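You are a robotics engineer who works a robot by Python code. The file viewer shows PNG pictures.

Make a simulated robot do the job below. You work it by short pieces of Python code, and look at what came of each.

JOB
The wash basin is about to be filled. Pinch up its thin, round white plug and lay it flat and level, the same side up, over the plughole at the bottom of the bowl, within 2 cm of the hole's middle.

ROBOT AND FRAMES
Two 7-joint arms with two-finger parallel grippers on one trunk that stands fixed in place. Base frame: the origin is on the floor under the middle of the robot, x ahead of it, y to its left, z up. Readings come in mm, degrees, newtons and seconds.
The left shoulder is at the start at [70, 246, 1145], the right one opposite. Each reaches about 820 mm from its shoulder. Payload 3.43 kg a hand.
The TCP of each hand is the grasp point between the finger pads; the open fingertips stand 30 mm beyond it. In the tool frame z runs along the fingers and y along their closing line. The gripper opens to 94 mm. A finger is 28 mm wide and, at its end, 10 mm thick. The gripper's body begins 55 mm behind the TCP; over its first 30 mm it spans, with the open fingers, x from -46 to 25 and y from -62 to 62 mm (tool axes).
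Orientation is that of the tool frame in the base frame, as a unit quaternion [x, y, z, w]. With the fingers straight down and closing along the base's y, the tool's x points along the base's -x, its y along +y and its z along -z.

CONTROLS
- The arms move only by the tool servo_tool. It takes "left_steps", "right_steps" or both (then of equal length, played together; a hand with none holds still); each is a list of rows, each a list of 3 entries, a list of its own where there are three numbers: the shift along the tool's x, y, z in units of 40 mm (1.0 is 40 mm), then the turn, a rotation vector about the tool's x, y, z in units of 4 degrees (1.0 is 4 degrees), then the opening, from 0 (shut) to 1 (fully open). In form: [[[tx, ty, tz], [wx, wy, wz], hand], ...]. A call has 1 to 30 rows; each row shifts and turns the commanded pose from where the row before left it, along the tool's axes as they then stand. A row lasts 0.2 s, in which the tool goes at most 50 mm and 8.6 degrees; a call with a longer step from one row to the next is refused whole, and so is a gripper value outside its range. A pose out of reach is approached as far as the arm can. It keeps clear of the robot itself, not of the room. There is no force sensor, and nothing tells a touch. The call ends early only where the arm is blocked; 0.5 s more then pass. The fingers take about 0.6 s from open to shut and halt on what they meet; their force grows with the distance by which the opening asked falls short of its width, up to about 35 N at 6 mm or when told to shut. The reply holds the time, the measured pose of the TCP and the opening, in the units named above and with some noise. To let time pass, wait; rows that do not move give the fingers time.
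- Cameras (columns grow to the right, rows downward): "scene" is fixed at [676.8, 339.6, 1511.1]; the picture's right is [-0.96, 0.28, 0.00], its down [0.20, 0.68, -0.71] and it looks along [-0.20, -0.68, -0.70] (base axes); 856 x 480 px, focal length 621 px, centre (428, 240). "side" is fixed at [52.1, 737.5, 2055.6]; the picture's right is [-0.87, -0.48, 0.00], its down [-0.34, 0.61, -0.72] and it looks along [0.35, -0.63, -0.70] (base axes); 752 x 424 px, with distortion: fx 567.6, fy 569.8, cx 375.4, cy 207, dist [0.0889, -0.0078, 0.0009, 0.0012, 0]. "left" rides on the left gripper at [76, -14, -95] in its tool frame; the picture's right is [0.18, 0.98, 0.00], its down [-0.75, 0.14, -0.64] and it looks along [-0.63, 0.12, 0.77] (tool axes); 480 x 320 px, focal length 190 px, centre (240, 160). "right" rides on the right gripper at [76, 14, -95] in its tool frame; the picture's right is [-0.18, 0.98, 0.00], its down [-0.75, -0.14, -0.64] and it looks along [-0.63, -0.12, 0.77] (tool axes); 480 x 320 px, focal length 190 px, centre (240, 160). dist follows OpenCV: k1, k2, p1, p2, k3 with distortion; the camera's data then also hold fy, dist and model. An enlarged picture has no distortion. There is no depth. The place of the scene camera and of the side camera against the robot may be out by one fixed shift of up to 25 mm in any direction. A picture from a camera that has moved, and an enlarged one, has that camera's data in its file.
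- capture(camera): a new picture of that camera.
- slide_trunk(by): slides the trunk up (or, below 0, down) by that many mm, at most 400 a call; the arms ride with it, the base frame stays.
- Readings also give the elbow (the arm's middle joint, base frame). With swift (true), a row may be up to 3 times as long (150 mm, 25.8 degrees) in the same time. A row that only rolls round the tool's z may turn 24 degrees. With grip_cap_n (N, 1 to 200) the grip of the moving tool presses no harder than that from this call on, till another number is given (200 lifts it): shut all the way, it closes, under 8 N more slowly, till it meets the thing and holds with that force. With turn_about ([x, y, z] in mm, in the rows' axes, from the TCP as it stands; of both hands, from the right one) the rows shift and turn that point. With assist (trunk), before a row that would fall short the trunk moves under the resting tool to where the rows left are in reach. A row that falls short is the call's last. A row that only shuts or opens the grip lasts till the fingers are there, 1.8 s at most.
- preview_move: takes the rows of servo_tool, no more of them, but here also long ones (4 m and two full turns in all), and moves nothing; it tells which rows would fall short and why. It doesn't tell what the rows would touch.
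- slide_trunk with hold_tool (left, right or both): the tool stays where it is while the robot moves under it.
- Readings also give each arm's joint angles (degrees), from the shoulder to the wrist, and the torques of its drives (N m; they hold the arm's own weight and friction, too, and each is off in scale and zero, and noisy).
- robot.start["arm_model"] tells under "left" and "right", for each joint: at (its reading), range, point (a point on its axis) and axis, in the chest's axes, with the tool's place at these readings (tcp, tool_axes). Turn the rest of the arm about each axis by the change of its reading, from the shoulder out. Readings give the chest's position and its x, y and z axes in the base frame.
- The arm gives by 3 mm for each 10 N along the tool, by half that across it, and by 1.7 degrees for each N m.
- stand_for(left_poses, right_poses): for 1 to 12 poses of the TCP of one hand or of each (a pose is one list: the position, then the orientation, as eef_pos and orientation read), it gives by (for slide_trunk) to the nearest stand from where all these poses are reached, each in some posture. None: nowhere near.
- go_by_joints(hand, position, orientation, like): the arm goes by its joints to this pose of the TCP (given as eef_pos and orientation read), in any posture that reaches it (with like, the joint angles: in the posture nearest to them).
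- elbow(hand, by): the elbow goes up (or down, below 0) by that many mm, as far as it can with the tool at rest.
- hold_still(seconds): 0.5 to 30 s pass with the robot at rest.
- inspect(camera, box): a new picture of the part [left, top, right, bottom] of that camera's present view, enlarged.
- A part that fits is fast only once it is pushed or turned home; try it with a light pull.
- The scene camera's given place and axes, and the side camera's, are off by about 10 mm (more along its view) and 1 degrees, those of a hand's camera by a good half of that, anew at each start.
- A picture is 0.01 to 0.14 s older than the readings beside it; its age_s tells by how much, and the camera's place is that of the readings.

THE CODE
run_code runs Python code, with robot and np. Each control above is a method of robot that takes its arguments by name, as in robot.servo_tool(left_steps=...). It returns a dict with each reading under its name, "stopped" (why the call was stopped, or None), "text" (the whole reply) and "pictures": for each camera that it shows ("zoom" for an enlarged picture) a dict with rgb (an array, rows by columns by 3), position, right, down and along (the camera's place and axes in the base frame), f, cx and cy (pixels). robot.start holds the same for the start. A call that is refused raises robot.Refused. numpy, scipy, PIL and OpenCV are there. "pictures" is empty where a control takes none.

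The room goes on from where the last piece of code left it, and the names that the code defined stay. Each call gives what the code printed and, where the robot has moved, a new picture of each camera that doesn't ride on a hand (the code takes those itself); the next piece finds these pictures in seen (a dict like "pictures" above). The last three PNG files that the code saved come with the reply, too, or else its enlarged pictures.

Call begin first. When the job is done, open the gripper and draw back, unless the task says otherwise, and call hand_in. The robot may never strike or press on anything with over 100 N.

Request:
begin()

```text
The code runs in /workdir/runs/start0.
clock: 0.0
left_eef_pos: [574.2, 119.9, 1106.3]
left_orientation: [-0.001, 1.0, 0.0, 0.0]
left_grip_width: 93.8
left_joint angles: [144.5, -3.5, 17.2, 71.7, 18.1, -87.3, 43.7]
left_joint torques: [10.07, 3.05, 1.79, -5.88, 0.09, -0.16, -0.09]
left_elbow: [261.6, 220.6, 1363.8]
right_eef_pos: [451.1, -375.0, 1121.1]
right_orientation: [-0.001, 1.0, 0.0, -0.001]
right_grip_width: 94.1
right_joint angles: [167.1, -2.2, -22.5, 103.3, 29.5, -77.7, -2.7]
right_joint torques: [10.4, -2.69, -0.94, -5.57, 0.0, 0.03, 0.1]
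right_elbow: [159.9, -247.2, 1420.8]
trunk travel left (down, up): [-725.0, 115.0]
chest position: [0.0, -0.2, 1144.3]
chest axes: [[1.0, -0.0002, -0.0001], [0.0002, 1.0, 0.0001], [0.0001, -0.0001, 1.0]]
at 0 s; pictures: scene, side
```

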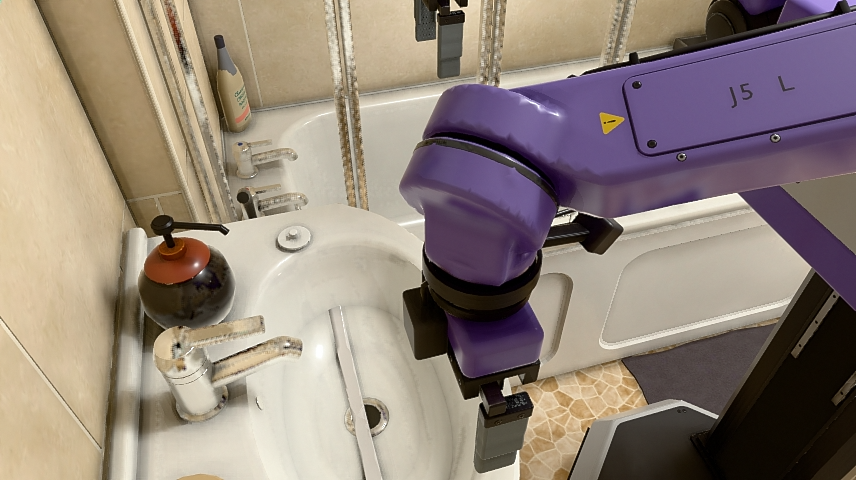

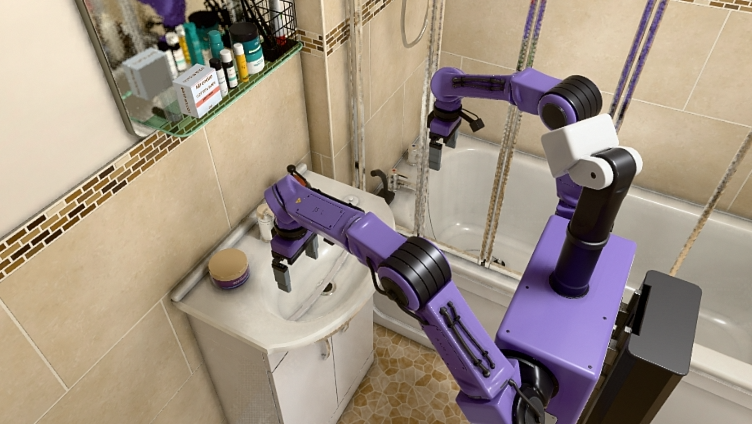

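```python
from PIL import Image
import json
def save(p,name,scale=1):
    im=Image.fromarray(np.asarray(p['rgb']).astype(np.uint8))
    if scale!=1: im=im.resize((int(im.width*scale),int(im.height*scale)),Image.LANCZOS)
    im.save(name)
print(robot.start.keys())
for k,v in robot.start['pictures'].items():
    print(k,{a:b for a,b in v.items() if a!='rgb'})
print(robot.start['arm_model'])
r=robot.capture(camera='left'); print(r['text']); L0=r['pictures']['left']; save(L0,'l.png',2)
print({a:b for a,b in L0.items() if a!='rgb'})
r=robot.capture(camera='right'); R0=r['pictures']['right']; save(R0,'r.png',2)
r=robot.inspect(camera='scene',box=[220,190,520,480]); Z=r['pictures']['zoom']; save(Z,'z.png')
print({a:b for a,b in Z.items() if a!='rgb'},Z['rgb'].shape)
```

```text
dict_keys(['stopped', 'text', 'clock', 'left_eef_pos', 'left_orientation', 'left_grip_width', 'left_joint angles', 'left_joint torques', 'left_elbow', 'right_eef_pos', 'right_orientation', 'right_grip_width', 'right_joint angles', 'right_joint torques', 'right_elbow', 'trunk travel left (down, up)', 'chest position', 'chest axes', 'pictures', 'arm_model'])
scene {'position': array([ 676.8,  339.6, 1511.1]), 'right': array([-0.9601,  0.2797,  0.    ]), 'down': array([ 0.1968,  0.6758, -0.7103]), 'along': array([-0.1987, -0.682 , -0.7039]), 'f': 621.4, 'cx': 428.0, 'cy': 240.0, 'age_s': 0.081}
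right {'position': array([ 376.5, -359.8, 1215.7]), 'right': array([1.837e-01, 9.830e-01, 2.000e-04]), 'down': array([ 0.7536, -0.141 ,  0.642 ]), 'along': array([ 0.6311, -0.1178, -0.7667]), 'f': 189.6, 'cx': 240.0, 'cy': 160.0, 'age_s': 0.037}
left {'position': array([ 498.4,  108.1, 1200.1]), 'right': array([-0.1841,  0.9829, -0.0018]), 'down': array([0.7527, 0.1422, 0.6429]), 'along': array([ 0.6321,  0.117 , -0.766 ]), 'f': 189.6, 'cx': 240.0, 'cy': 160.0, 'age_s': 0.034}
side {'position': array([  52.1,  737.5, 2055.6]), 'right': array([-0.8748, -0.4845,  0.    ]), 'down': array([-0.3382,  0.6107, -0.716 ]), 'along': array([ 0.3469, -0.6263, -0.6981]), 'f': 567.6, 'cx': 375.4, 'cy': 207.0, 'fy': 569.8, 'dist': array([ 0.0889, -0.0078,  0.0009,  0.0012,  0.    ]), 'model': 'radial', 'age_s': 0.106}
{'left': {'at': [144.51, -3.53, 17.16, 71.71, 18.09, -87.26, 43.68], 'range': [[-66.0, 170.0], [-23.0, 147.0], [-147.0, 147.0], [2.0, 144.0], [-164.0, 164.0], [-164.0, 164.0], [-172.0, 172.0]], 'point': [[69.8, 177.2, 0.1], [69.8, 246.4, 0.1], [120.2, 241.0, 70.7], [260.3, 219.8, 218.5], [367.0, 188.8, 216.1], [574.1, 120.8, 151.2], [574.1, 120.8, 96.2]], 'axis': [[0.0, -1.0, 0.0001], [-0.8143, 0.0, 0.5805], [-0.5794, 0.0616, -0.8127], [0.2744, 0.9537, -0.1234], [-0.9105, 0.299, 0.2856], [-0.5982, -0.6263, 0.5], [-0.0005, 0.0001, 1.0]], 'slides': [False, False, False, False, False, False, False], 'tcp': [574.2, 120.8, -38.8], 'tool_axes': [[-1.0, -0.0001, -0.0005], [-0.0001, 1.0, -0.0001], [0.0005, -0.0001, -1.0]]}, 'right': {'at': [167.09, -2.24, -22.47, 103.26, 29.51, -77.68, -2.71], 'range': [[-66.0, 170.0], [-23.0, 147.0], [-147.0, 147.0], [2.0, 144.0], [-164.0, 164.0], [-164.0, 164.0], [-172.0, 172.0]], 'point': [[69.8, -177.0, 0.1], [69.8, -246.2, 0.1], [89.2, -242.8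, 84.7], [161.2, -246.2, 276.4], [262.5, -288.4, 259.4], [451.0, -375.0, 166.1], [451.1, -375.0, 111.1]], 'axis': [[0.0, -1.0, 0.0001], [0.9748, 0.0, -0.2233], [0.2231, 0.0391, 0.974], [0.3645, 0.9234, -0.1205], [0.8288, -0.3807, -0.41], [-0.0412, -0.8651, -0.4998], [0.0001, -0.0004, -1.0]], 'slides': [False, False, False, False, False, False, False], 'tcp': [451.1, -375.1, -23.9], 'tool_axes': [[-1.0, 0.0003, -0.0001], [0.0003, 1.0, -0.0004], [0.0001, -0.0004, -1.0]]}}
taken
{'position': array([ 498.4,  108.1, 1200.1]), 'right': array([-0.1841,  0.9829, -0.0018]), 'down': array([0.7527, 0.1422, 0.6429]), 'along': array([ 0.6321,  0.117 , -0.766 ]), 'f': 189.6, 'cx': 240.0, 'cy': 160.0, 'age_s': 0.034}
{'position': array([ 676.8,  339.6, 1511.1]), 'right': array([-0.9601,  0.2797,  0.    ]), 'down': array([ 0.1968,  0.6758, -0.7103]), 'along': array([-0.1987, -0.682 , -0.7039]), 'f': 1028.5, 'cx': 524.0, 'cy': 82.8, 'age_s': 0.081} (480, 856, 3)
at 0 s; pictures: l.png, r.png, z.png
```

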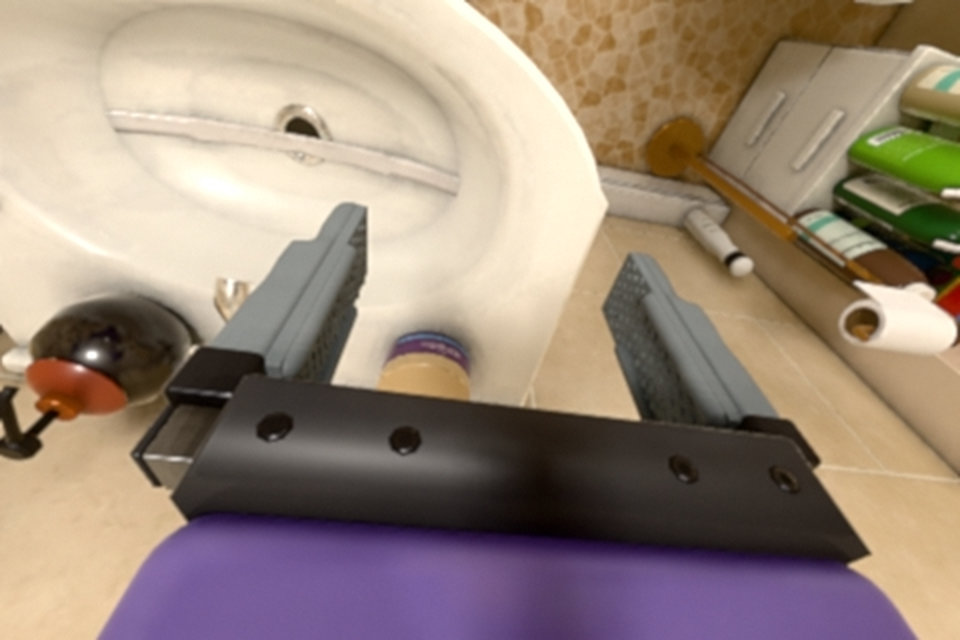

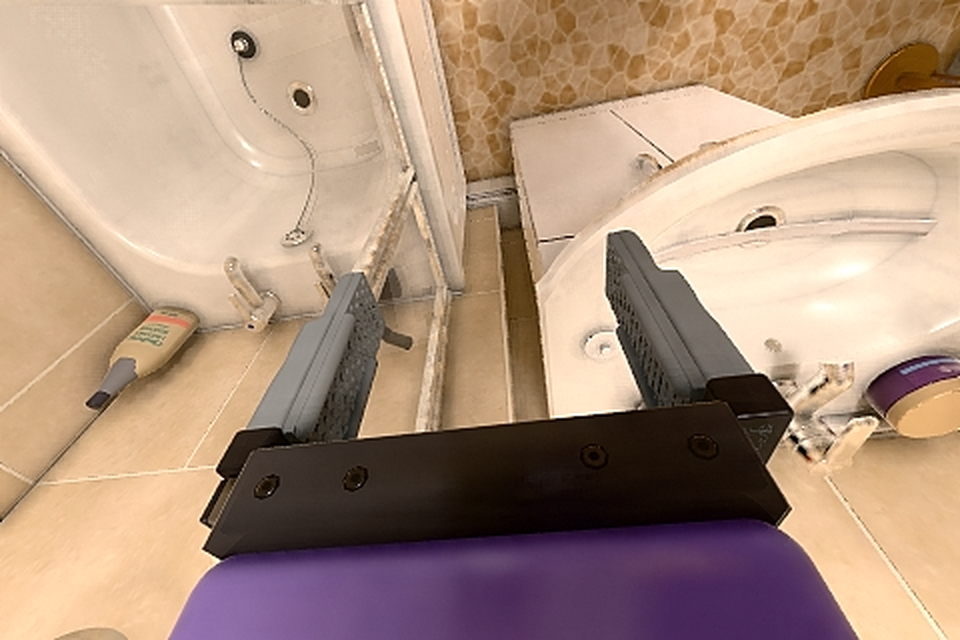

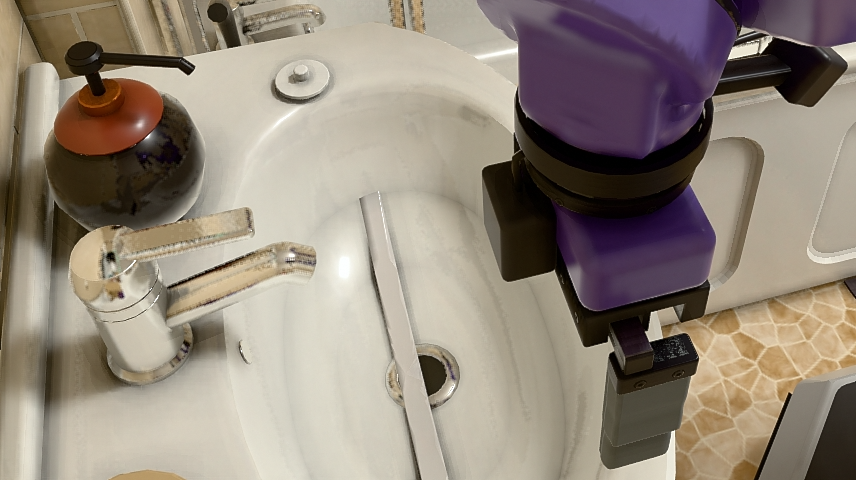

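```python
r=robot.inspect(camera='scene',box=[258,210,330,266]); Z1=r['pictures']['zoom']; save(Z1,'z1.png')
r=robot.inspect(camera='scene',box=[300,365,440,470]); Z2=r['pictures']['zoom']; save(Z2,'z2.png')
r=robot.inspect(camera='side',box=[220,160,420,340]); Z3=r['pictures']['zoom']; save(Z3,'z3.png')
for z in (Z1,Z2,Z3): print({a:b for a,b in z.items() if a!='rgb'})
```

```text
{'position': array([ 676.8,  339.6, 1511.1]), 'right': array([-0.9601,  0.2797,  0.    ]), 'down': array([ 0.1968,  0.6758, -0.7103]), 'along': array([-0.1987, -0.682 , -0.7039]), 'f': 5326.1, 'cx': 1576.6, 'cy': 257.1, 'age_s': 0.081}
{'position': array([ 676.8,  339.6, 1511.1]), 'right': array([-0.9601,  0.2797,  0.    ]), 'down': array([ 0.1968,  0.6758, -0.7103]), 'along': array([-0.1987, -0.682 , -0.7039]), 'f': 2840.6, 'cx': 693.1, 'cy': -571.4, 'age_s': 0.081}
{'position': array([  52.1,  737.5, 2055.6]), 'right': array([-0.8748, -0.4845,  0.    ]), 'down': array([-0.3382,  0.6107, -0.716 ]), 'along': array([ 0.3469, -0.6263, -0.6981]), 'f': 1337.7, 'cx': 505.4, 'cy': 110.1, 'age_s': 0.106}
at 0 s; pictures: z1.png, z2.png, z3.png
```

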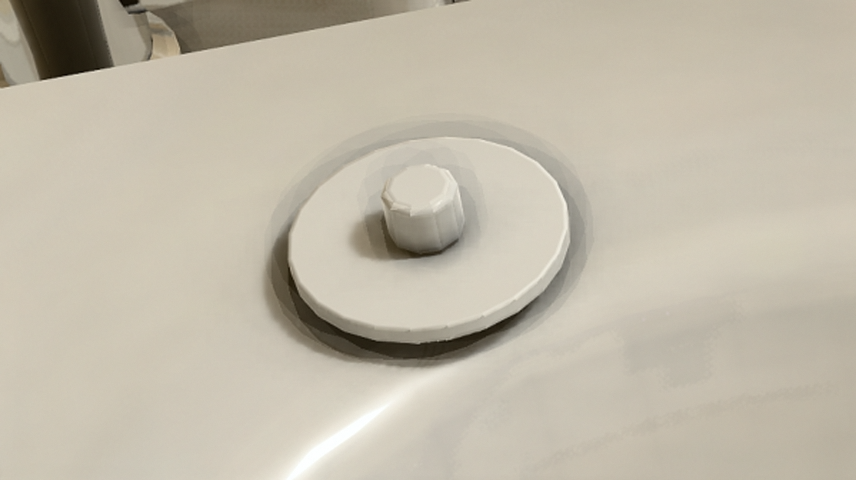

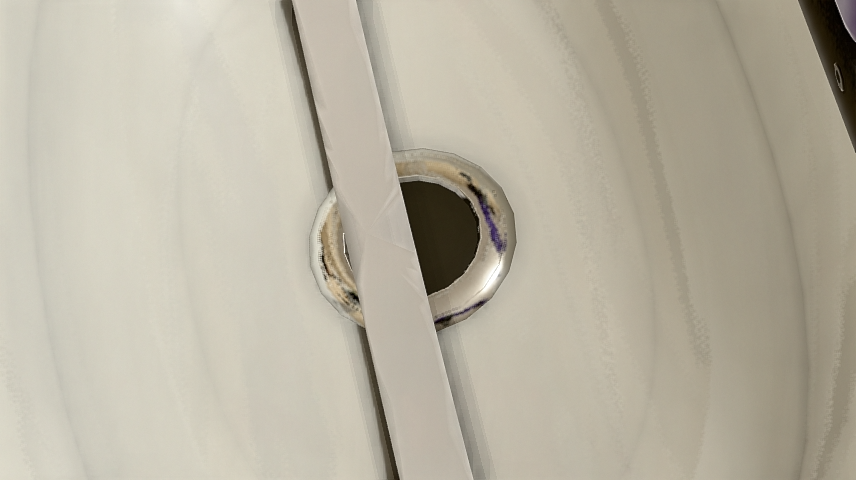

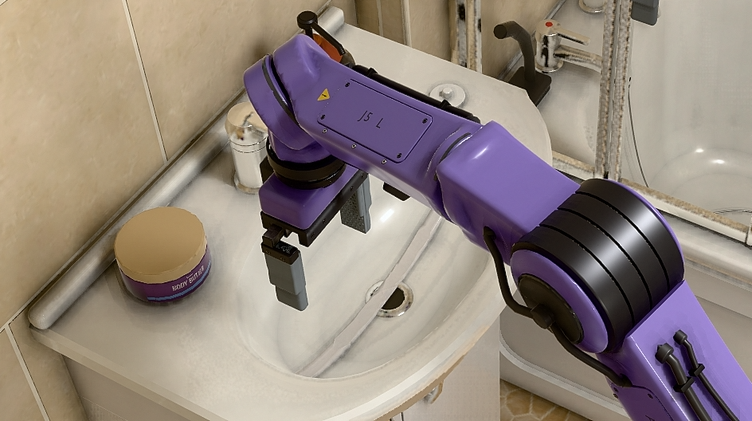

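```python
import cv2
from scipy.spatial.transform import Rotation as Rot
np.set_printoptions(precision=2,suppress=True)
def ray(p,u,v):
    if 'dist' in p:
        K=np.array([[p['f'],0,p['cx']],[0,p['fy'],p['cy']],[0,0,1]])
        x,y=cv2.undistortPoints(np.array([[[u,v]]],float),K,np.array(p['dist']))[0,0]
    else:
        x=(u-p['cx'])/p['f']; y=(v-p['cy'])/p['f']
    d=np.array(p['along'])+x*np.array(p['right'])+y*np.array(p['down'])
    return np.array(p['position'],float),d/np.linalg.norm(d)
def tri(*rs):
    A=np.zeros((3,3));b=np.zeros(3)
    for o,d in rs:
        M=np.eye(3)-np.outer(d,d);A+=M;b+=M@o
    X=np.linalg.solve(A,b)
    return X,[round(float(np.linalg.norm(np.cross(X-o,d))),1) for o,d in rs]
def atz(r,z):
    o,d=r; return o+d*(z-o[2])/d[2]
def proj(p,X):
    v=np.array(X,float)-p['position']; z=v@p['along']
    return np.array([p['cx']+p['f']*(v@p['right'])/z,p['cy']+p['f']*(v@p['down'])/z])
print('plug',tri(ray(Z1,429,236),ray(Z3,448,96),ray(R0,300.5,173)))
print('plug',tri(ray(Z1,429,236),ray(R0,300.5,173)))
print('hole',tri(ray(Z2,413,238),ray(Z3,389,298),ray(L0,151,65),ray(R0,381,112)))
print('hole',tri(ray(L0,151,65),ray(R0,381,112)))
print('strip end (right)',tri(ray(Z,370,195),ray(L0,55,60)))
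print('strip end (left)',tri(ray(Z3,309,373),ray(L0,229,92),ray(R0,467,113)))
```

```text
plug (array([ 687.04, -280.41,  917.54]), [8.4, 9.6, 3.8])
plug (array([ 681.49, -284.75,  921.16]), [2.3, 2.3])
hole (array([639.48, -58.7 , 788.63]), [12.0, 10.0, 13.7, 3.6])
hole (array([638.2 , -55.59, 780.04]), [7.8, 7.8])
strip end (right) (array([ 647.1 , -228.82,  811.35]), [10.6, 10.6])
strip end (left) (array([648.66, 104.24, 825.67]), [4.6, 12.0, 8.2])
at 0 s; pictures: none, as the robot has not moved
```

```python
S=robot.start['pictures']['scene']; D=robot.start['pictures']['side']
def xy_int(r1,r2):
    (o1,d1),(o2,d2)=r1,r2
    t=np.linalg.solve(np.array([d1[:2],-d2[:2]]).T,(o2-o1)[:2]); return o1+t[0]*d1,o2+t[1]*d2
print('bar1',xy_int(ray(S,185,100),ray(D,357,100)))
print('bar2',xy_int(ray(S,345,100),ray(D,427,140)))
print('bar3',xy_int(ray(S,491,40),ray(D,510,140)))
print('bar4',xy_int(ray(S,618,30),ray(D,628,80)))
print('spout tip',tri(ray(S,298,346),ray(R0,419,186)))
print('lever tip',tri(ray(S,262,324),ray(R0,434,212)))
print('disp top',tri(ray(S,163,223),ray(Z3,308,20),ray(L0,8,222)))
print('disp nozzle',tri(ray(S,226,231),ray(L0,3,195)))
print('jar',tri(ray(Z3,161,245),ray(R0,468,207)))
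print('R tip check', proj(S,[451.1,-375+52,1091]), 'L tip',proj(S,[574.2,119.9+52,1076.3]))
```

```text
bar1 (array([ 792.78, -486.94, 1034.72]), array([ 792.78, -486.94, 1103.07]))
bar2 (array([ 565.82, -503.01,  985.33]), array([ 565.82, -503.01, 1028.89]))
bar3 (array([ 328.26, -505.29, 1050.14]), array([ 328.26, -505.29, 1115.01]))
bar4 (array([ 103.18, -507.19, 1034.91]), array([ 103.18, -507.19, 1361.  ]))
spout tip (array([702.29, -72.9 , 969.64]), [2.6, 2.6])
lever tip (array([ 727.67,  -71.09, 1015.27]), [1.9, 1.9])
disp top (array([ 817.33, -192.35, 1049.9 ]), [14.0, 10.0, 9.2])
disp nozzle (array([ 753.15, -177.05, 1041.03]), [9.5, 9.5])
jar (array([834.62,  98.77, 942.92]), [4.7, 4.7])
R tip check [452.6   88.03] L tip [500.74 487.14]
at 0 s; pictures: none, as the robot has not moved
```

```python
state={k:v for k,v in robot.start.items() if k!='pictures'}
grip={'left':1.0,'right':1.0}
def upd(r):
    for k,v in r.items():
        if k!='pictures': state[k]=v
    return r
def pose(h): return np.array(state[h+'_eef_pos'],float),Rot.from_quat(state[h+'_orientation'])
DOWN=Rot.from_quat([0,1,0,0])
def ori(yaw=0,lean=0):
    # lean>0: fingers point forward (hand leans back to the camera side)
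    return Rot.from_euler('z',yaw,degrees=True)*Rot.from_euler('y',-lean,degrees=True)*DOWN
def rows_to(h,p,R=None,g=None,step=25,astep=5,start=None):
    p0,R0_=pose(h) if start is None else start
    if R is None: R=R0_
    if g is None: g=grip[h]
    p=np.array(p,float)
    rv=(R0_.inv()*R).as_rotvec()
    n=int(max(1,np.ceil(np.linalg.norm(p-p0)/step),np.ceil(np.degrees(np.linalg.norm(rv))/astep)))
    rows=[];Rc=R0_
    for i in range(n):
        t=Rc.inv().apply((p-p0)/n)/40
        rows.append([t.tolist(),(np.degrees(rv)/n/4).tolist(),float(g)])
        Rc=Rc*Rot.from_rotvec(rv/n)
    return rows
def show(h):
    p,R=pose(h)
    print(h,p,'quat',np.round(R.as_quat(),3).tolist(),'w',state[h+'_grip_width'],'q',state[h+'_joint angles'],'elbow',state[h+'_elbow'],'tq',state[h+'_joint torques'],'chest',state['chest position'][2])
def move(h,p,R=None,g=None,step=25,astep=5,**kw):
    rows=rows_to(h,p,R,g,step,astep)
    if g is not None: grip[h]=g
    for i in range(0,len(rows),30):
        r=upd(robot.servo_tool(**{h+'_steps':rows[i:i+30]},**kw))
        if r['stopped']: print('STOPPED',r['stopped']); break
    show(h); return r
def cap(c):
    return robot.capture(camera=c)['pictures'][c]
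def zoom(c,box):
    return robot.inspect(camera=c,box=[int(b) for b in box])['pictures']['zoom']
def zoom_at(c,P,X,w=80):
    u,v=proj(P,X); H,W=P['rgb'].shape[:2]; h=w*H/W
    u=np.clip(u,w/2,W-w/2); v=np.clip(v,h/2,H-h/2)
    return zoom(c,[u-w/2,v-h/2,u+w/2,v+h/2])
print(ori(0,20).apply([0,0,1]))
print(robot.preview_move(right_steps=rows_to('right',[640,-290,1080],ori()))['text'])
r=move('right',[640,-290,1080],ori())
print(r['text'])
R1=cap('right'); save(R1,'r.png',2)
```

```text
[ 0.34  0.   -0.94]
every row is in reach
right [ 639.8 -290.8 1082.6] quat [-0.001, 1.0, 0.0, -0.001] w 94.1 q [130.1, -1.1, -11.4, 52.4, 37.8, -94.0, 19.8] elbow [308.4, -246.6, 1309.1] tq [17.52, -0.13, -0.35, -6.26, -0.02, 0.16, 0.08] chest 1144.3
clock: 2.5
left_eef_pos: [574.1, 119.8, 1106.3]
left_orientation: [-0.001, 1.0, 0.0, 0.0]
left_grip_width: 93.8
left_joint angles: [144.5, -3.6, 17.2, 71.6, 18.1, -87.3, 43.7]
left_joint torques: [9.87, 3.19, 1.47, -5.94, 0.05, -0.11, -0.09]
left_elbow: [261.6, 220.6, 1363.8]
right_eef_pos: [639.8, -290.8, 1082.6]
right_orientation: [-0.001, 1.0, 0.0, -0.001]
right_grip_width: 94.1
right_joint angles: [130.1, -1.1, -11.4, 52.4, 37.8, -94.0, 19.8]
right_joint torques: [17.52, -0.13, -0.35, -6.26, -0.02, 0.16, 0.08]
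right_elbow: [308.4, -246.6, 1309.1]
right joints allow a turn about the tool's z of: [160.0, -220.0]
trunk travel left (down, up): [-725.0, 115.0]
chest position: [-0.3, -0.2, 1144.3]
chest axes: [[1.0, 0.0, 0.0001], [0.0, 1.0, 0.0001], [-0.0001, -0.0001, 1.0]]
at 2 s; pictures: scene, side, r.png
```

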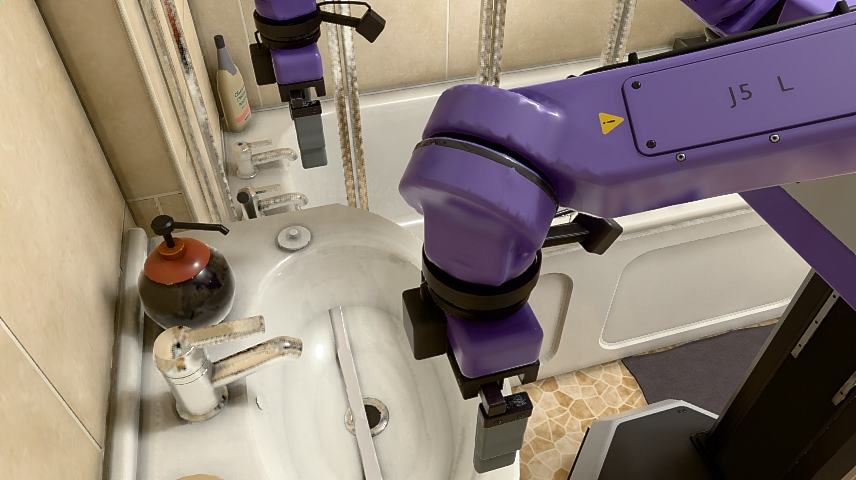

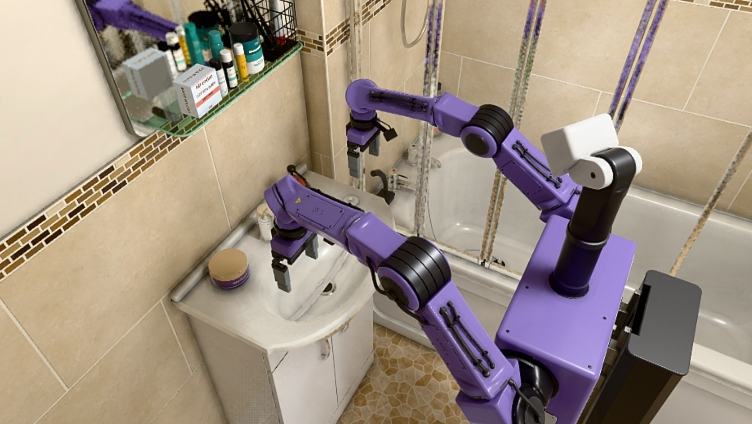

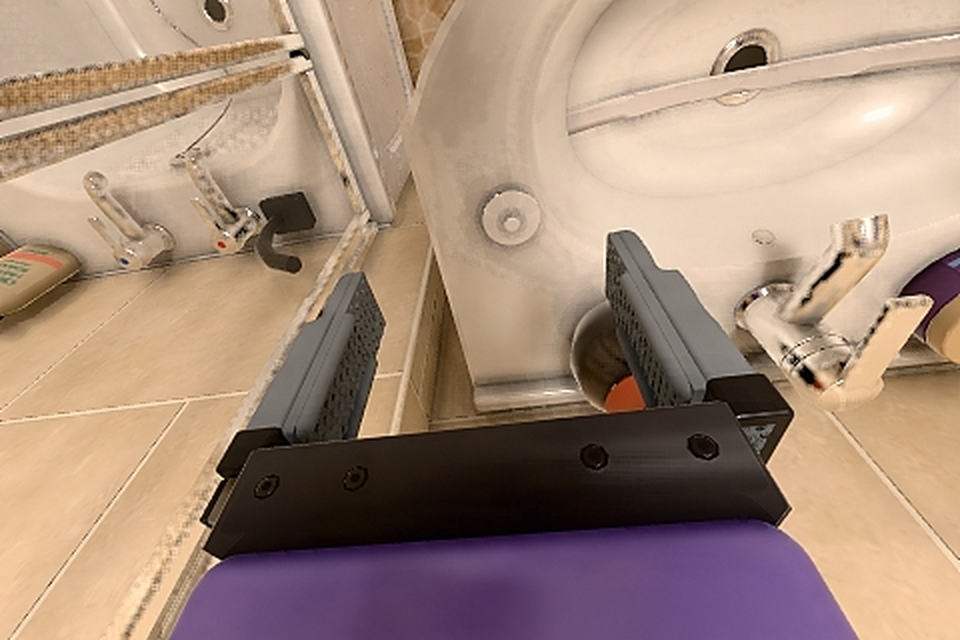

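```python
views={}
def grab(name,h,pts,w=80):
    P=cap(h); out={'full':P,'pose':pose(h)}
    for k,X in pts.items():
        out[k]=zoom_at(h,P,X,w)
    views[name]=out; return out
def sheet(ps,name,cols=2,scale=1):
    ims=[np.asarray(p['rgb']) for p in ps]
    H=max(i.shape[0] for i in ims);W=max(i.shape[1] for i in ims)
    rows=(len(ims)+cols-1)//cols
    A=np.zeros((H*rows,W*cols,3),np.uint8)
    for k,i in enumerate(ims): A[(k//cols)*H:(k//cols)*H+i.shape[0],(k%cols)*W:(k%cols)*W+i.shape[1]]=i
    save({'rgb':A},name,scale)
PL=np.array([682,-283,918.]);HO=np.array([640,-57,785.])
a=grab('L0','left',{'hole':HO})
move('left',[420,260,1106],ori())
b=grab('R1','right',{'plug':PL,'hole':HO})
sheet([a['hole'],b['plug'],b['hole']],'s.png')
print(b['plug']['rgb'].shape)
```

```text
left [ 421.7  259.8 1106. ] quat [0.0, 1.0, -0.001, -0.002] w 93.8 q [169.4, 41.2, 22.3, 116.0, -17.2, -89.6, 60.8] elbow [136.4, 428.3, 1364.2] tq [5.2, -5.34, 4.72, -4.66, 0.18, -0.3, -0.1] chest 1144.2
(320, 480, 3)
at 5 s; pictures: scene, side, s.png
```

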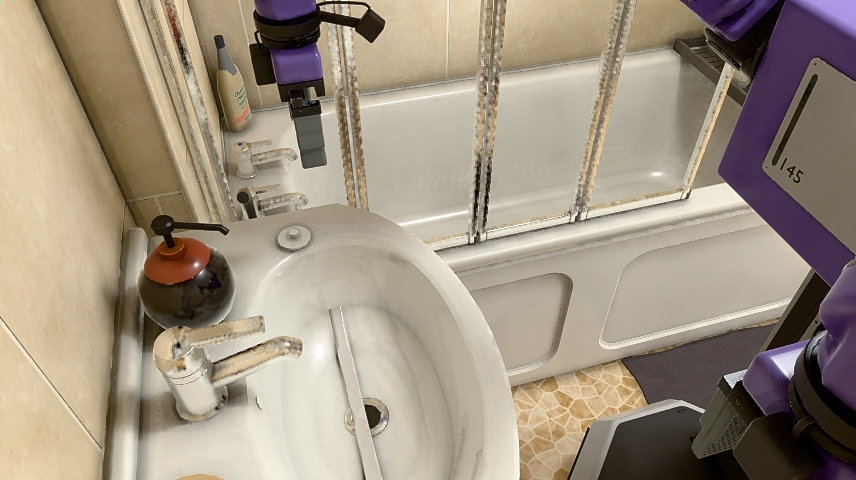

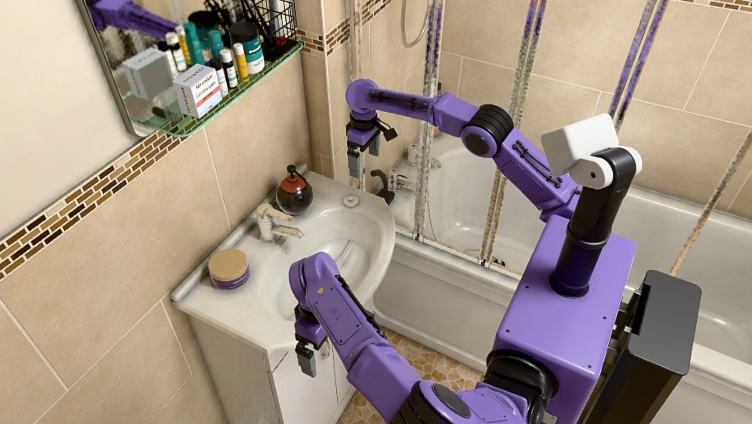

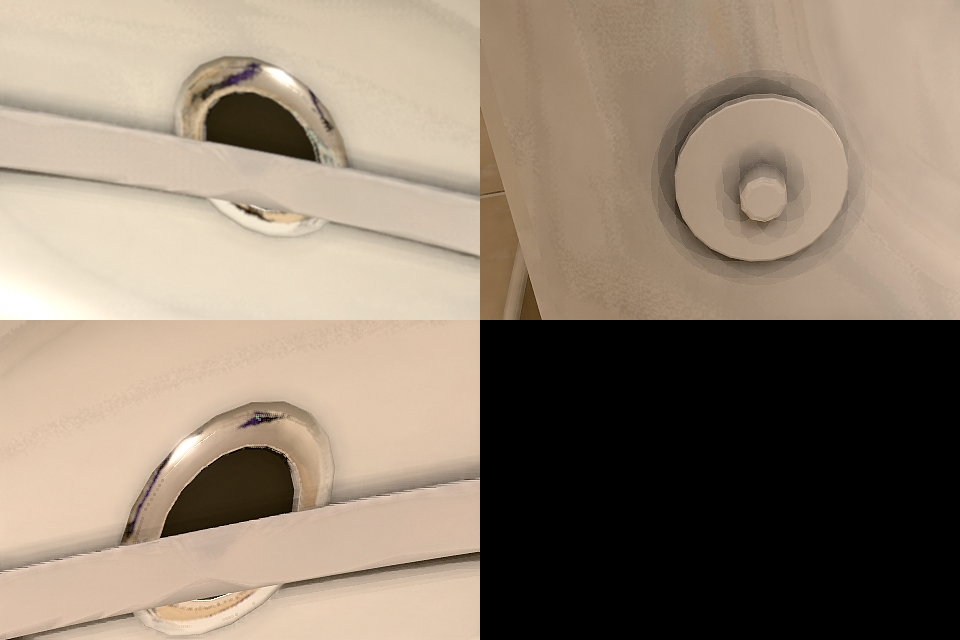

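```python
move('right',[600,-170,1060],ori())
c=grab('R2','right',{'plug':PL,'hole':HO})
move('right',[580,-50,1020],ori())
d=grab('R3','right',{'plug':PL,'hole':HO})
sheet([c['plug'],c['hole'],d['plug'],d['hole']],'s.png')
save(c['full'],'r2.png',2);save(d['full'],'r3.png',2)
```

```text
right [ 599.7 -169.1 1058.4] quat [-0.001, 1.0, -0.001, -0.001] w 94.1 q [139.5, -12.1, -2.3, 70.7, 34.7, -81.5, 25.4] elbow [273.9, -186.1, 1342.0] tq [16.88, 3.12, -0.74, -6.04, -0.09, 0.03, 0.18] chest 1145.3
right [ 582.1  -49.7 1021.3] quat [0.003, 1.0, -0.001, 0.003] w 94.1 q [135.0, -13.5, 17.1, 68.0, 18.3, -77.0, 44.9] elbow [289.3, -172.1, 1322.5] tq [15.85, 4.4, 0.85, -6.37, 0.09, -0.02, 0.15] chest 1145.1
at 9 s; pictures: scene, side, s.png, r2.png, r3.png
```

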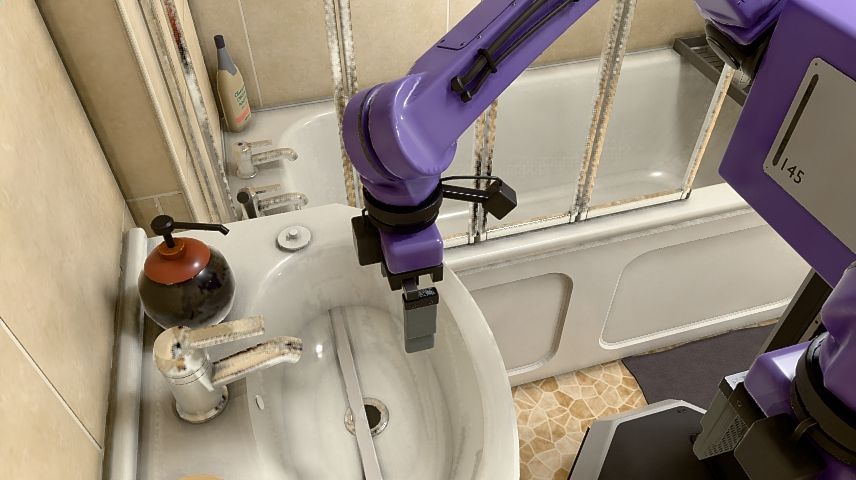

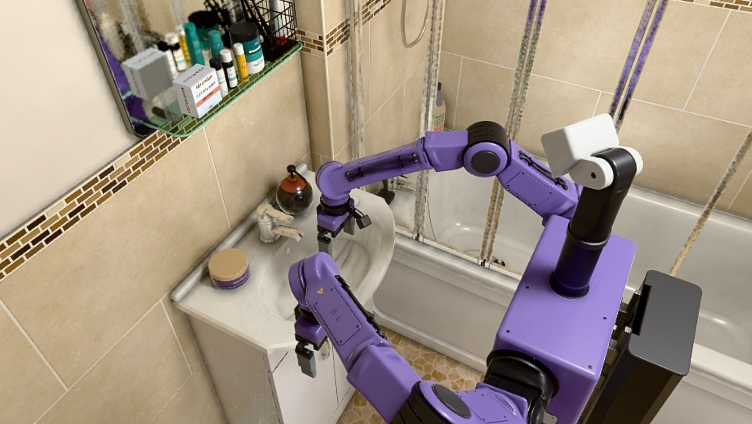

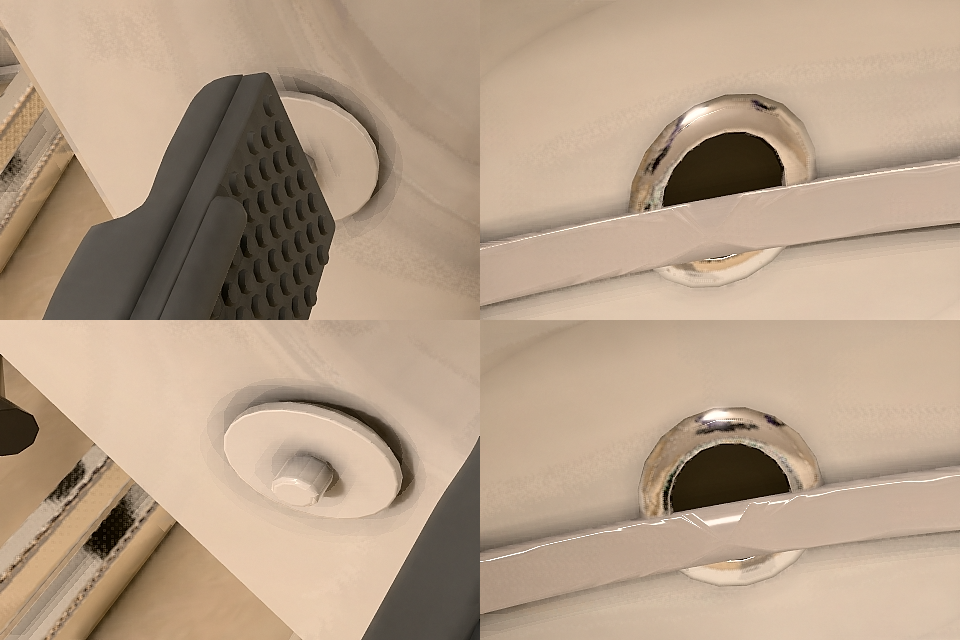

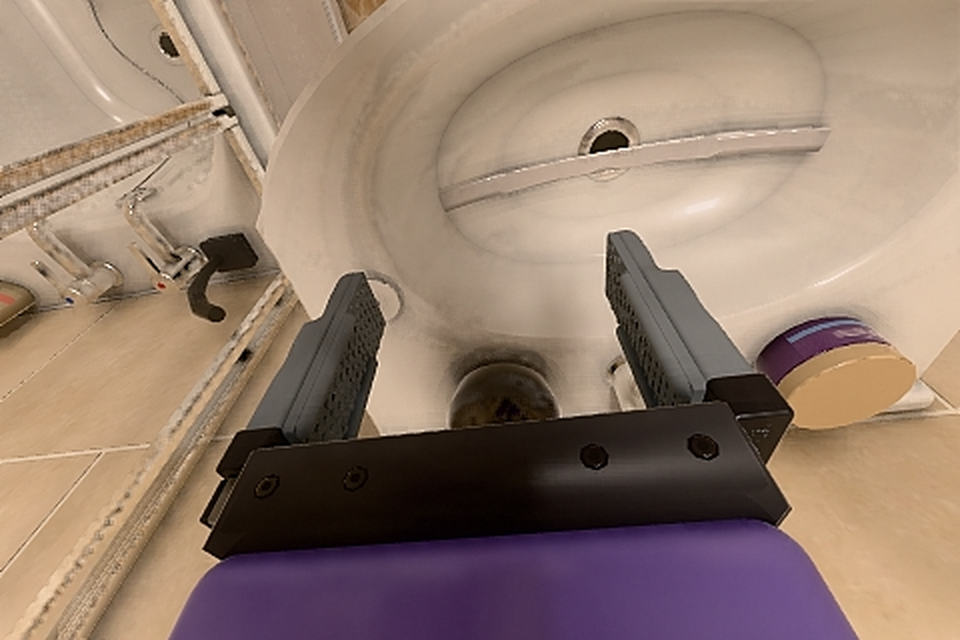

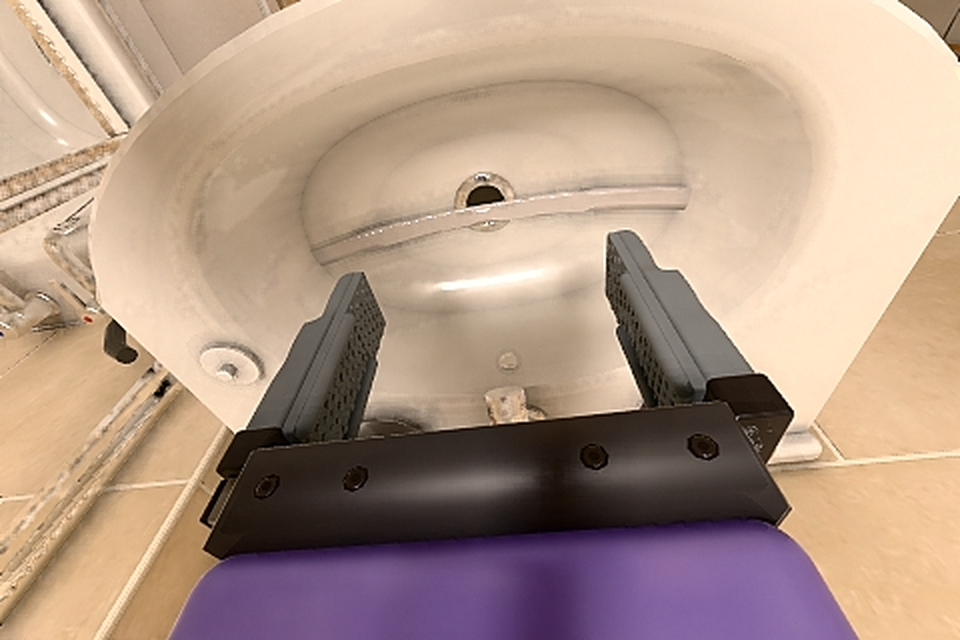

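```python
print('knob top',tri(ray(b['plug'],763-480,200),ray(d['plug'],295,488-320)))
print('disc',tri(ray(b['plug'],761.5-480,179),ray(d['plug'],312,460-320)))
print('ring',tri(ray(b['hole'],226,519-320),ray(c['hole'],722-480,190),ray(d['hole'],730-480,497-320)))
move('right',[610,-55,930],ori())
e=grab('R4','right',{'hole':HO},w=100)
save(e['hole'],'s.png',2);save(e['full'],'r2.png',2)
```

```text
knob top (array([ 692.81, -275.73,  913.51]), [2.0, 2.0])
disc (array([ 691.84, -275.32,  904.09]), [1.8, 1.8])
ring (array([650.18, -54.95, 776.56]), [1.2, 0.8, 1.9])
right [607.4 -53.4 929.1] quat [-0.001, 1.0, 0.0, 0.001] w 94.1 q [120.1, -13.6, 15.4, 59.4, 11.8, -70.7, 42.7] elbow [327.0, -171.1, 1257.8] tq [18.19, 2.87, 1.45, -5.72, -0.12, 0.16, 0.11] chest 1144.8
at 10 s; pictures: scene, side, s.png, r2.png
```

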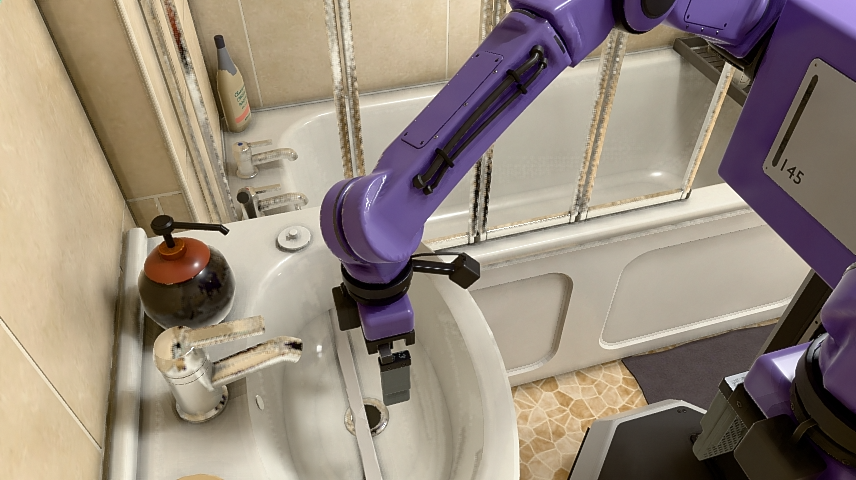

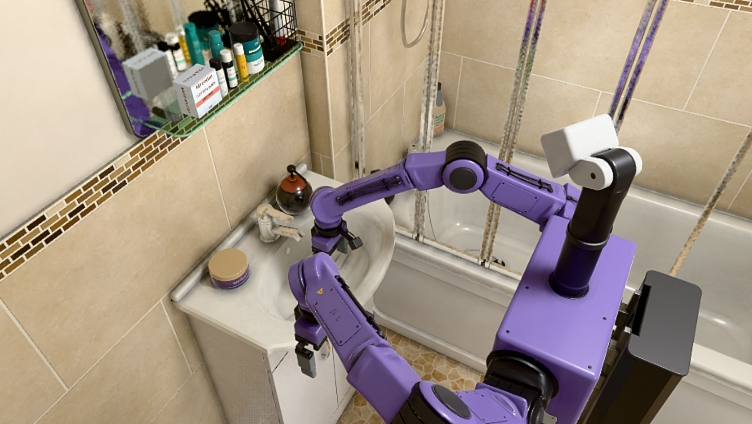

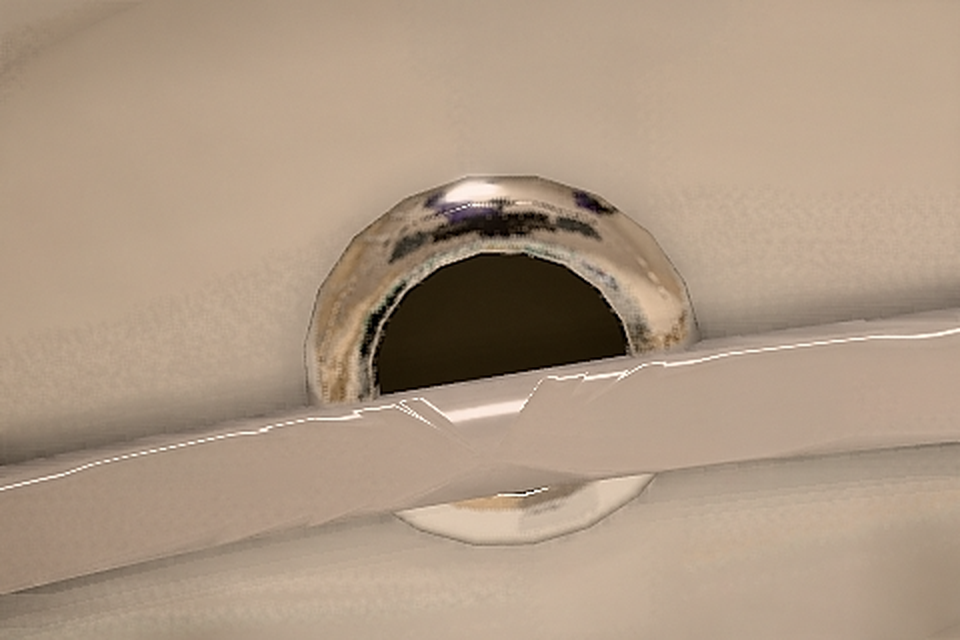

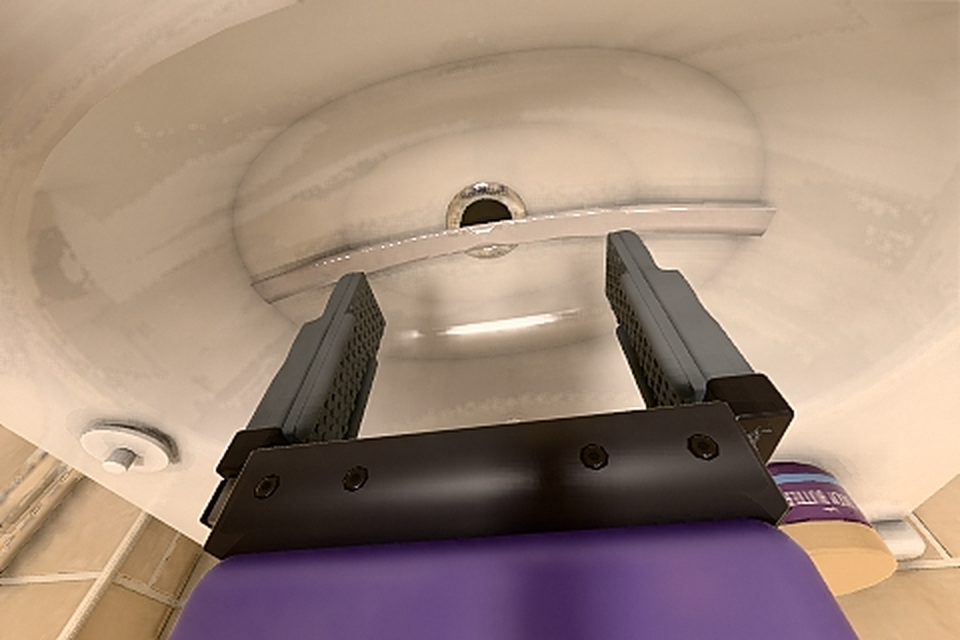

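```python
e['plug']=zoom('right',[22,197,102,250]); 
fa=zoom('right',[135,125,225,185]); fb=zoom('right',[270,105,360,165])
save(e['plug'],'s.png',2); save(fa,'fa.png',2); save(fb,'fb.png',2)
p,R=pose('right')
for sy in (-47,47):
    for sx in (-14,14):
        X=p+R.apply([sx,sy,30]); print(sx,sy,proj(fa if sy<0 else fb,X)*2)
```

```text
-14 -47 [558.44 300.81]
14 -47 [414.88  -8.92]
-14 47 [335.01 327.2 ]
14 47 [343.51 -34.15]
at 10 s; pictures: s.png, fa.png, fb.png
```

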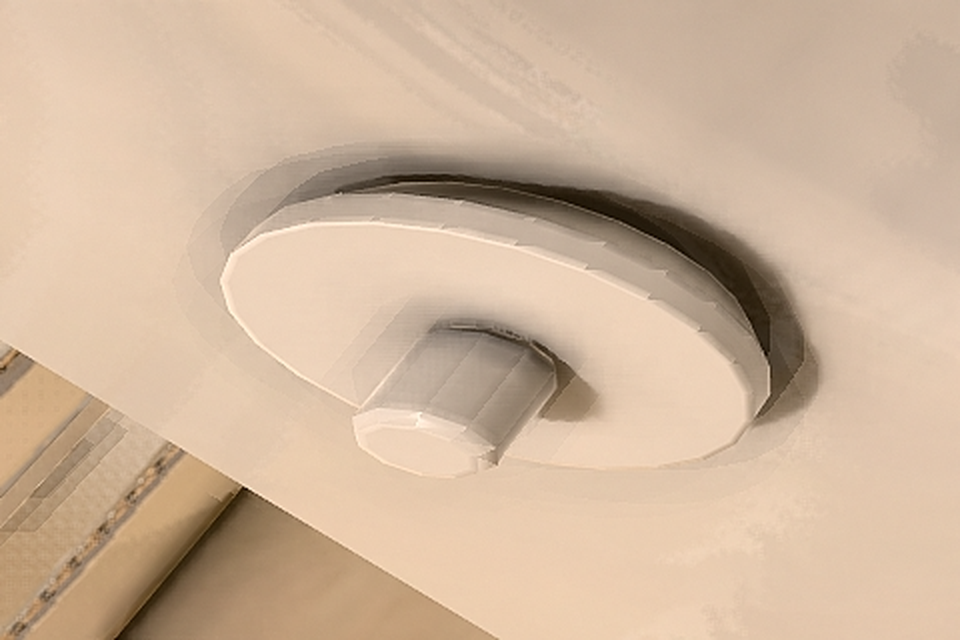

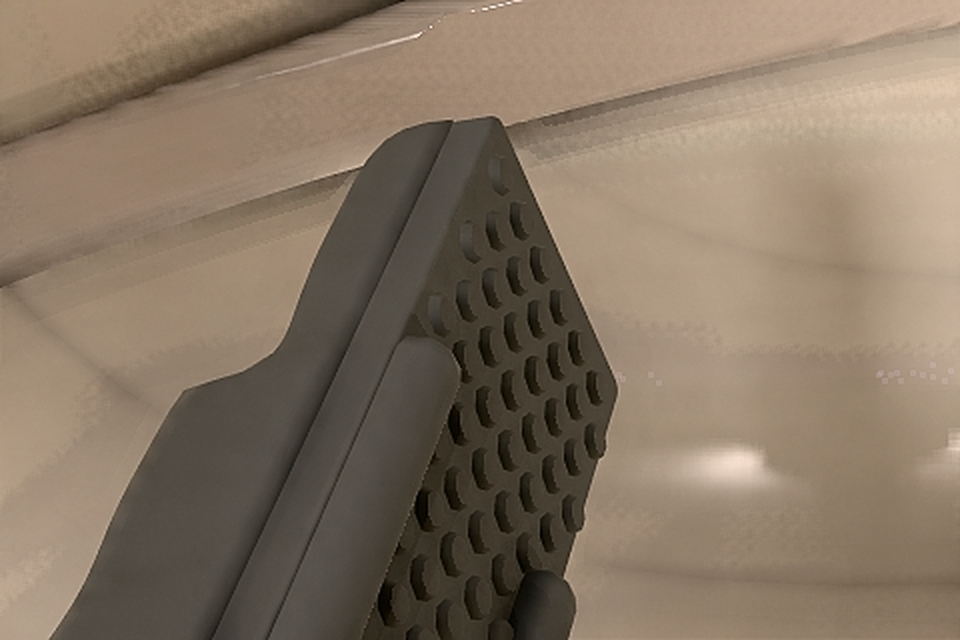

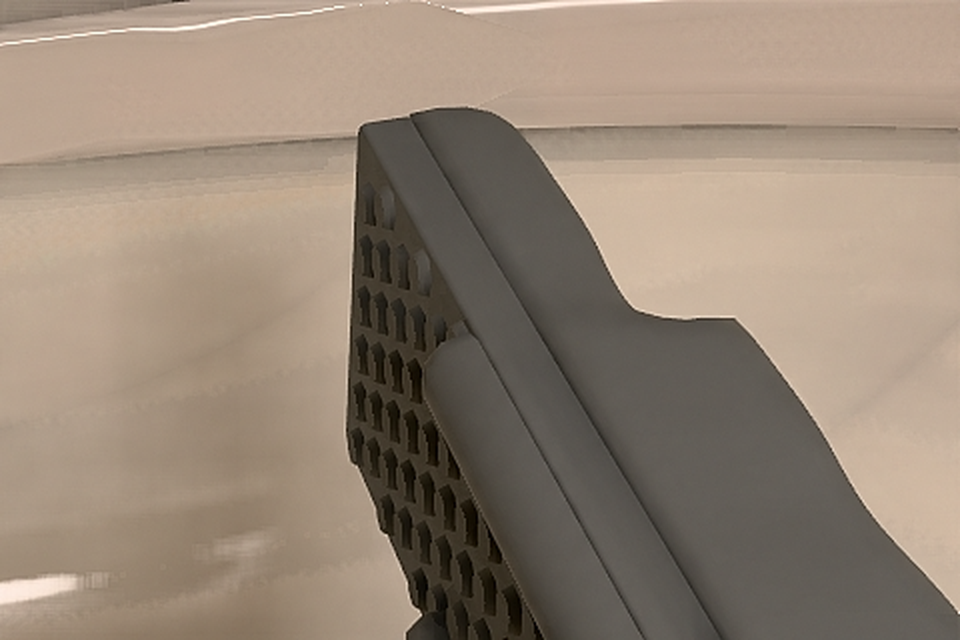

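```python
PL=np.array([692,-275,906.]);HO=np.array([650,-55,777.])
move('right',[600,-80,1020],ori())
move('right',[660,-280,1010],ori())
f=grab('R5','right',{'plug':PL,'hole':HO})
move('right',[665,-290,1010],ori(60))
g=grab('R6','right',{'plug':PL,'hole':HO})
move('right',[665,-270,1010],ori(-60),astep=6)
h=grab('R7','right',{'plug':PL})
move('right',[640,-280,990],ori(0,25))
i_=grab('R8','right',{'plug':PL,'hole':HO})
sheet([f['plug'],g['plug'],h['plug'],i_['plug']],'s.png')
sheet([f['full'],g['full'],h['full'],i_['full']],'s2.png')
sheet([f['hole'],g['hole'],i_['hole']],'s3.png')
```

```text
right [ 601.2  -82.3 1019.7] quat [-0.001, 1.0, 0.001, -0.002] w 94.1 q [131.5, -8.0, 18.5, 64.8, 13.4, -79.4, 44.3] elbow [299.5, -199.6, 1314.5] tq [16.75, 4.09, 1.39, -5.86, 0.12, -0.01, 0.18] chest 1145.1
right [ 657.9 -279.3 1011.7] quat [0.002, 1.0, 0.001, 0.001] w 94.1 q [121.5, 8.9, 10.8, 49.5, 11.0, -86.8, 28.0] elbow [327.8, -284.4, 1272.7] tq [18.57, -0.63, 1.46, -5.81, -0.1, 0.11, 0.11] chest 1145.1
right [ 666.2 -289.8 1009.7] quat [-0.498, 0.867, 0.001, 0.0] w 94.1 q [117.1, 13.6, 21.5, 43.9, 1.6, -91.8, -28.0] elbow [333.9, -303.8, 1248.7] tq [18.89, -0.39, 3.12, -5.92, -0.1, 0.12, 0.04] chest 1145.1
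right [ 664.9 -271.2 1010.7] quat [0.499, 0.867, 0.0, 0.001] w 94.1 q [119.8, 3.7, 2.2, 45.7, 22.0, -88.1, 84.6] elbow [337.2, -264.6, 1262.7] tq [19.01, -0.74, 0.75, -6.31, 0.02, 0.15, 0.15] chest 1144.7
right [ 639.3 -279.2  988.5] quat [0.0, 0.976, -0.002, 0.216] w 94.1 q [139.5, 11.6, 5.4, 88.2, -13.3, -32.2, 19.1] elbow [276.9, -303.4, 1340.2] tq [16.36, -2.09, 2.11, -5.29, -0.16, 0.46, 0.14] chest 1144.7
at 25 s; pictures: scene, side, s.png, s2.png, s3.png
```

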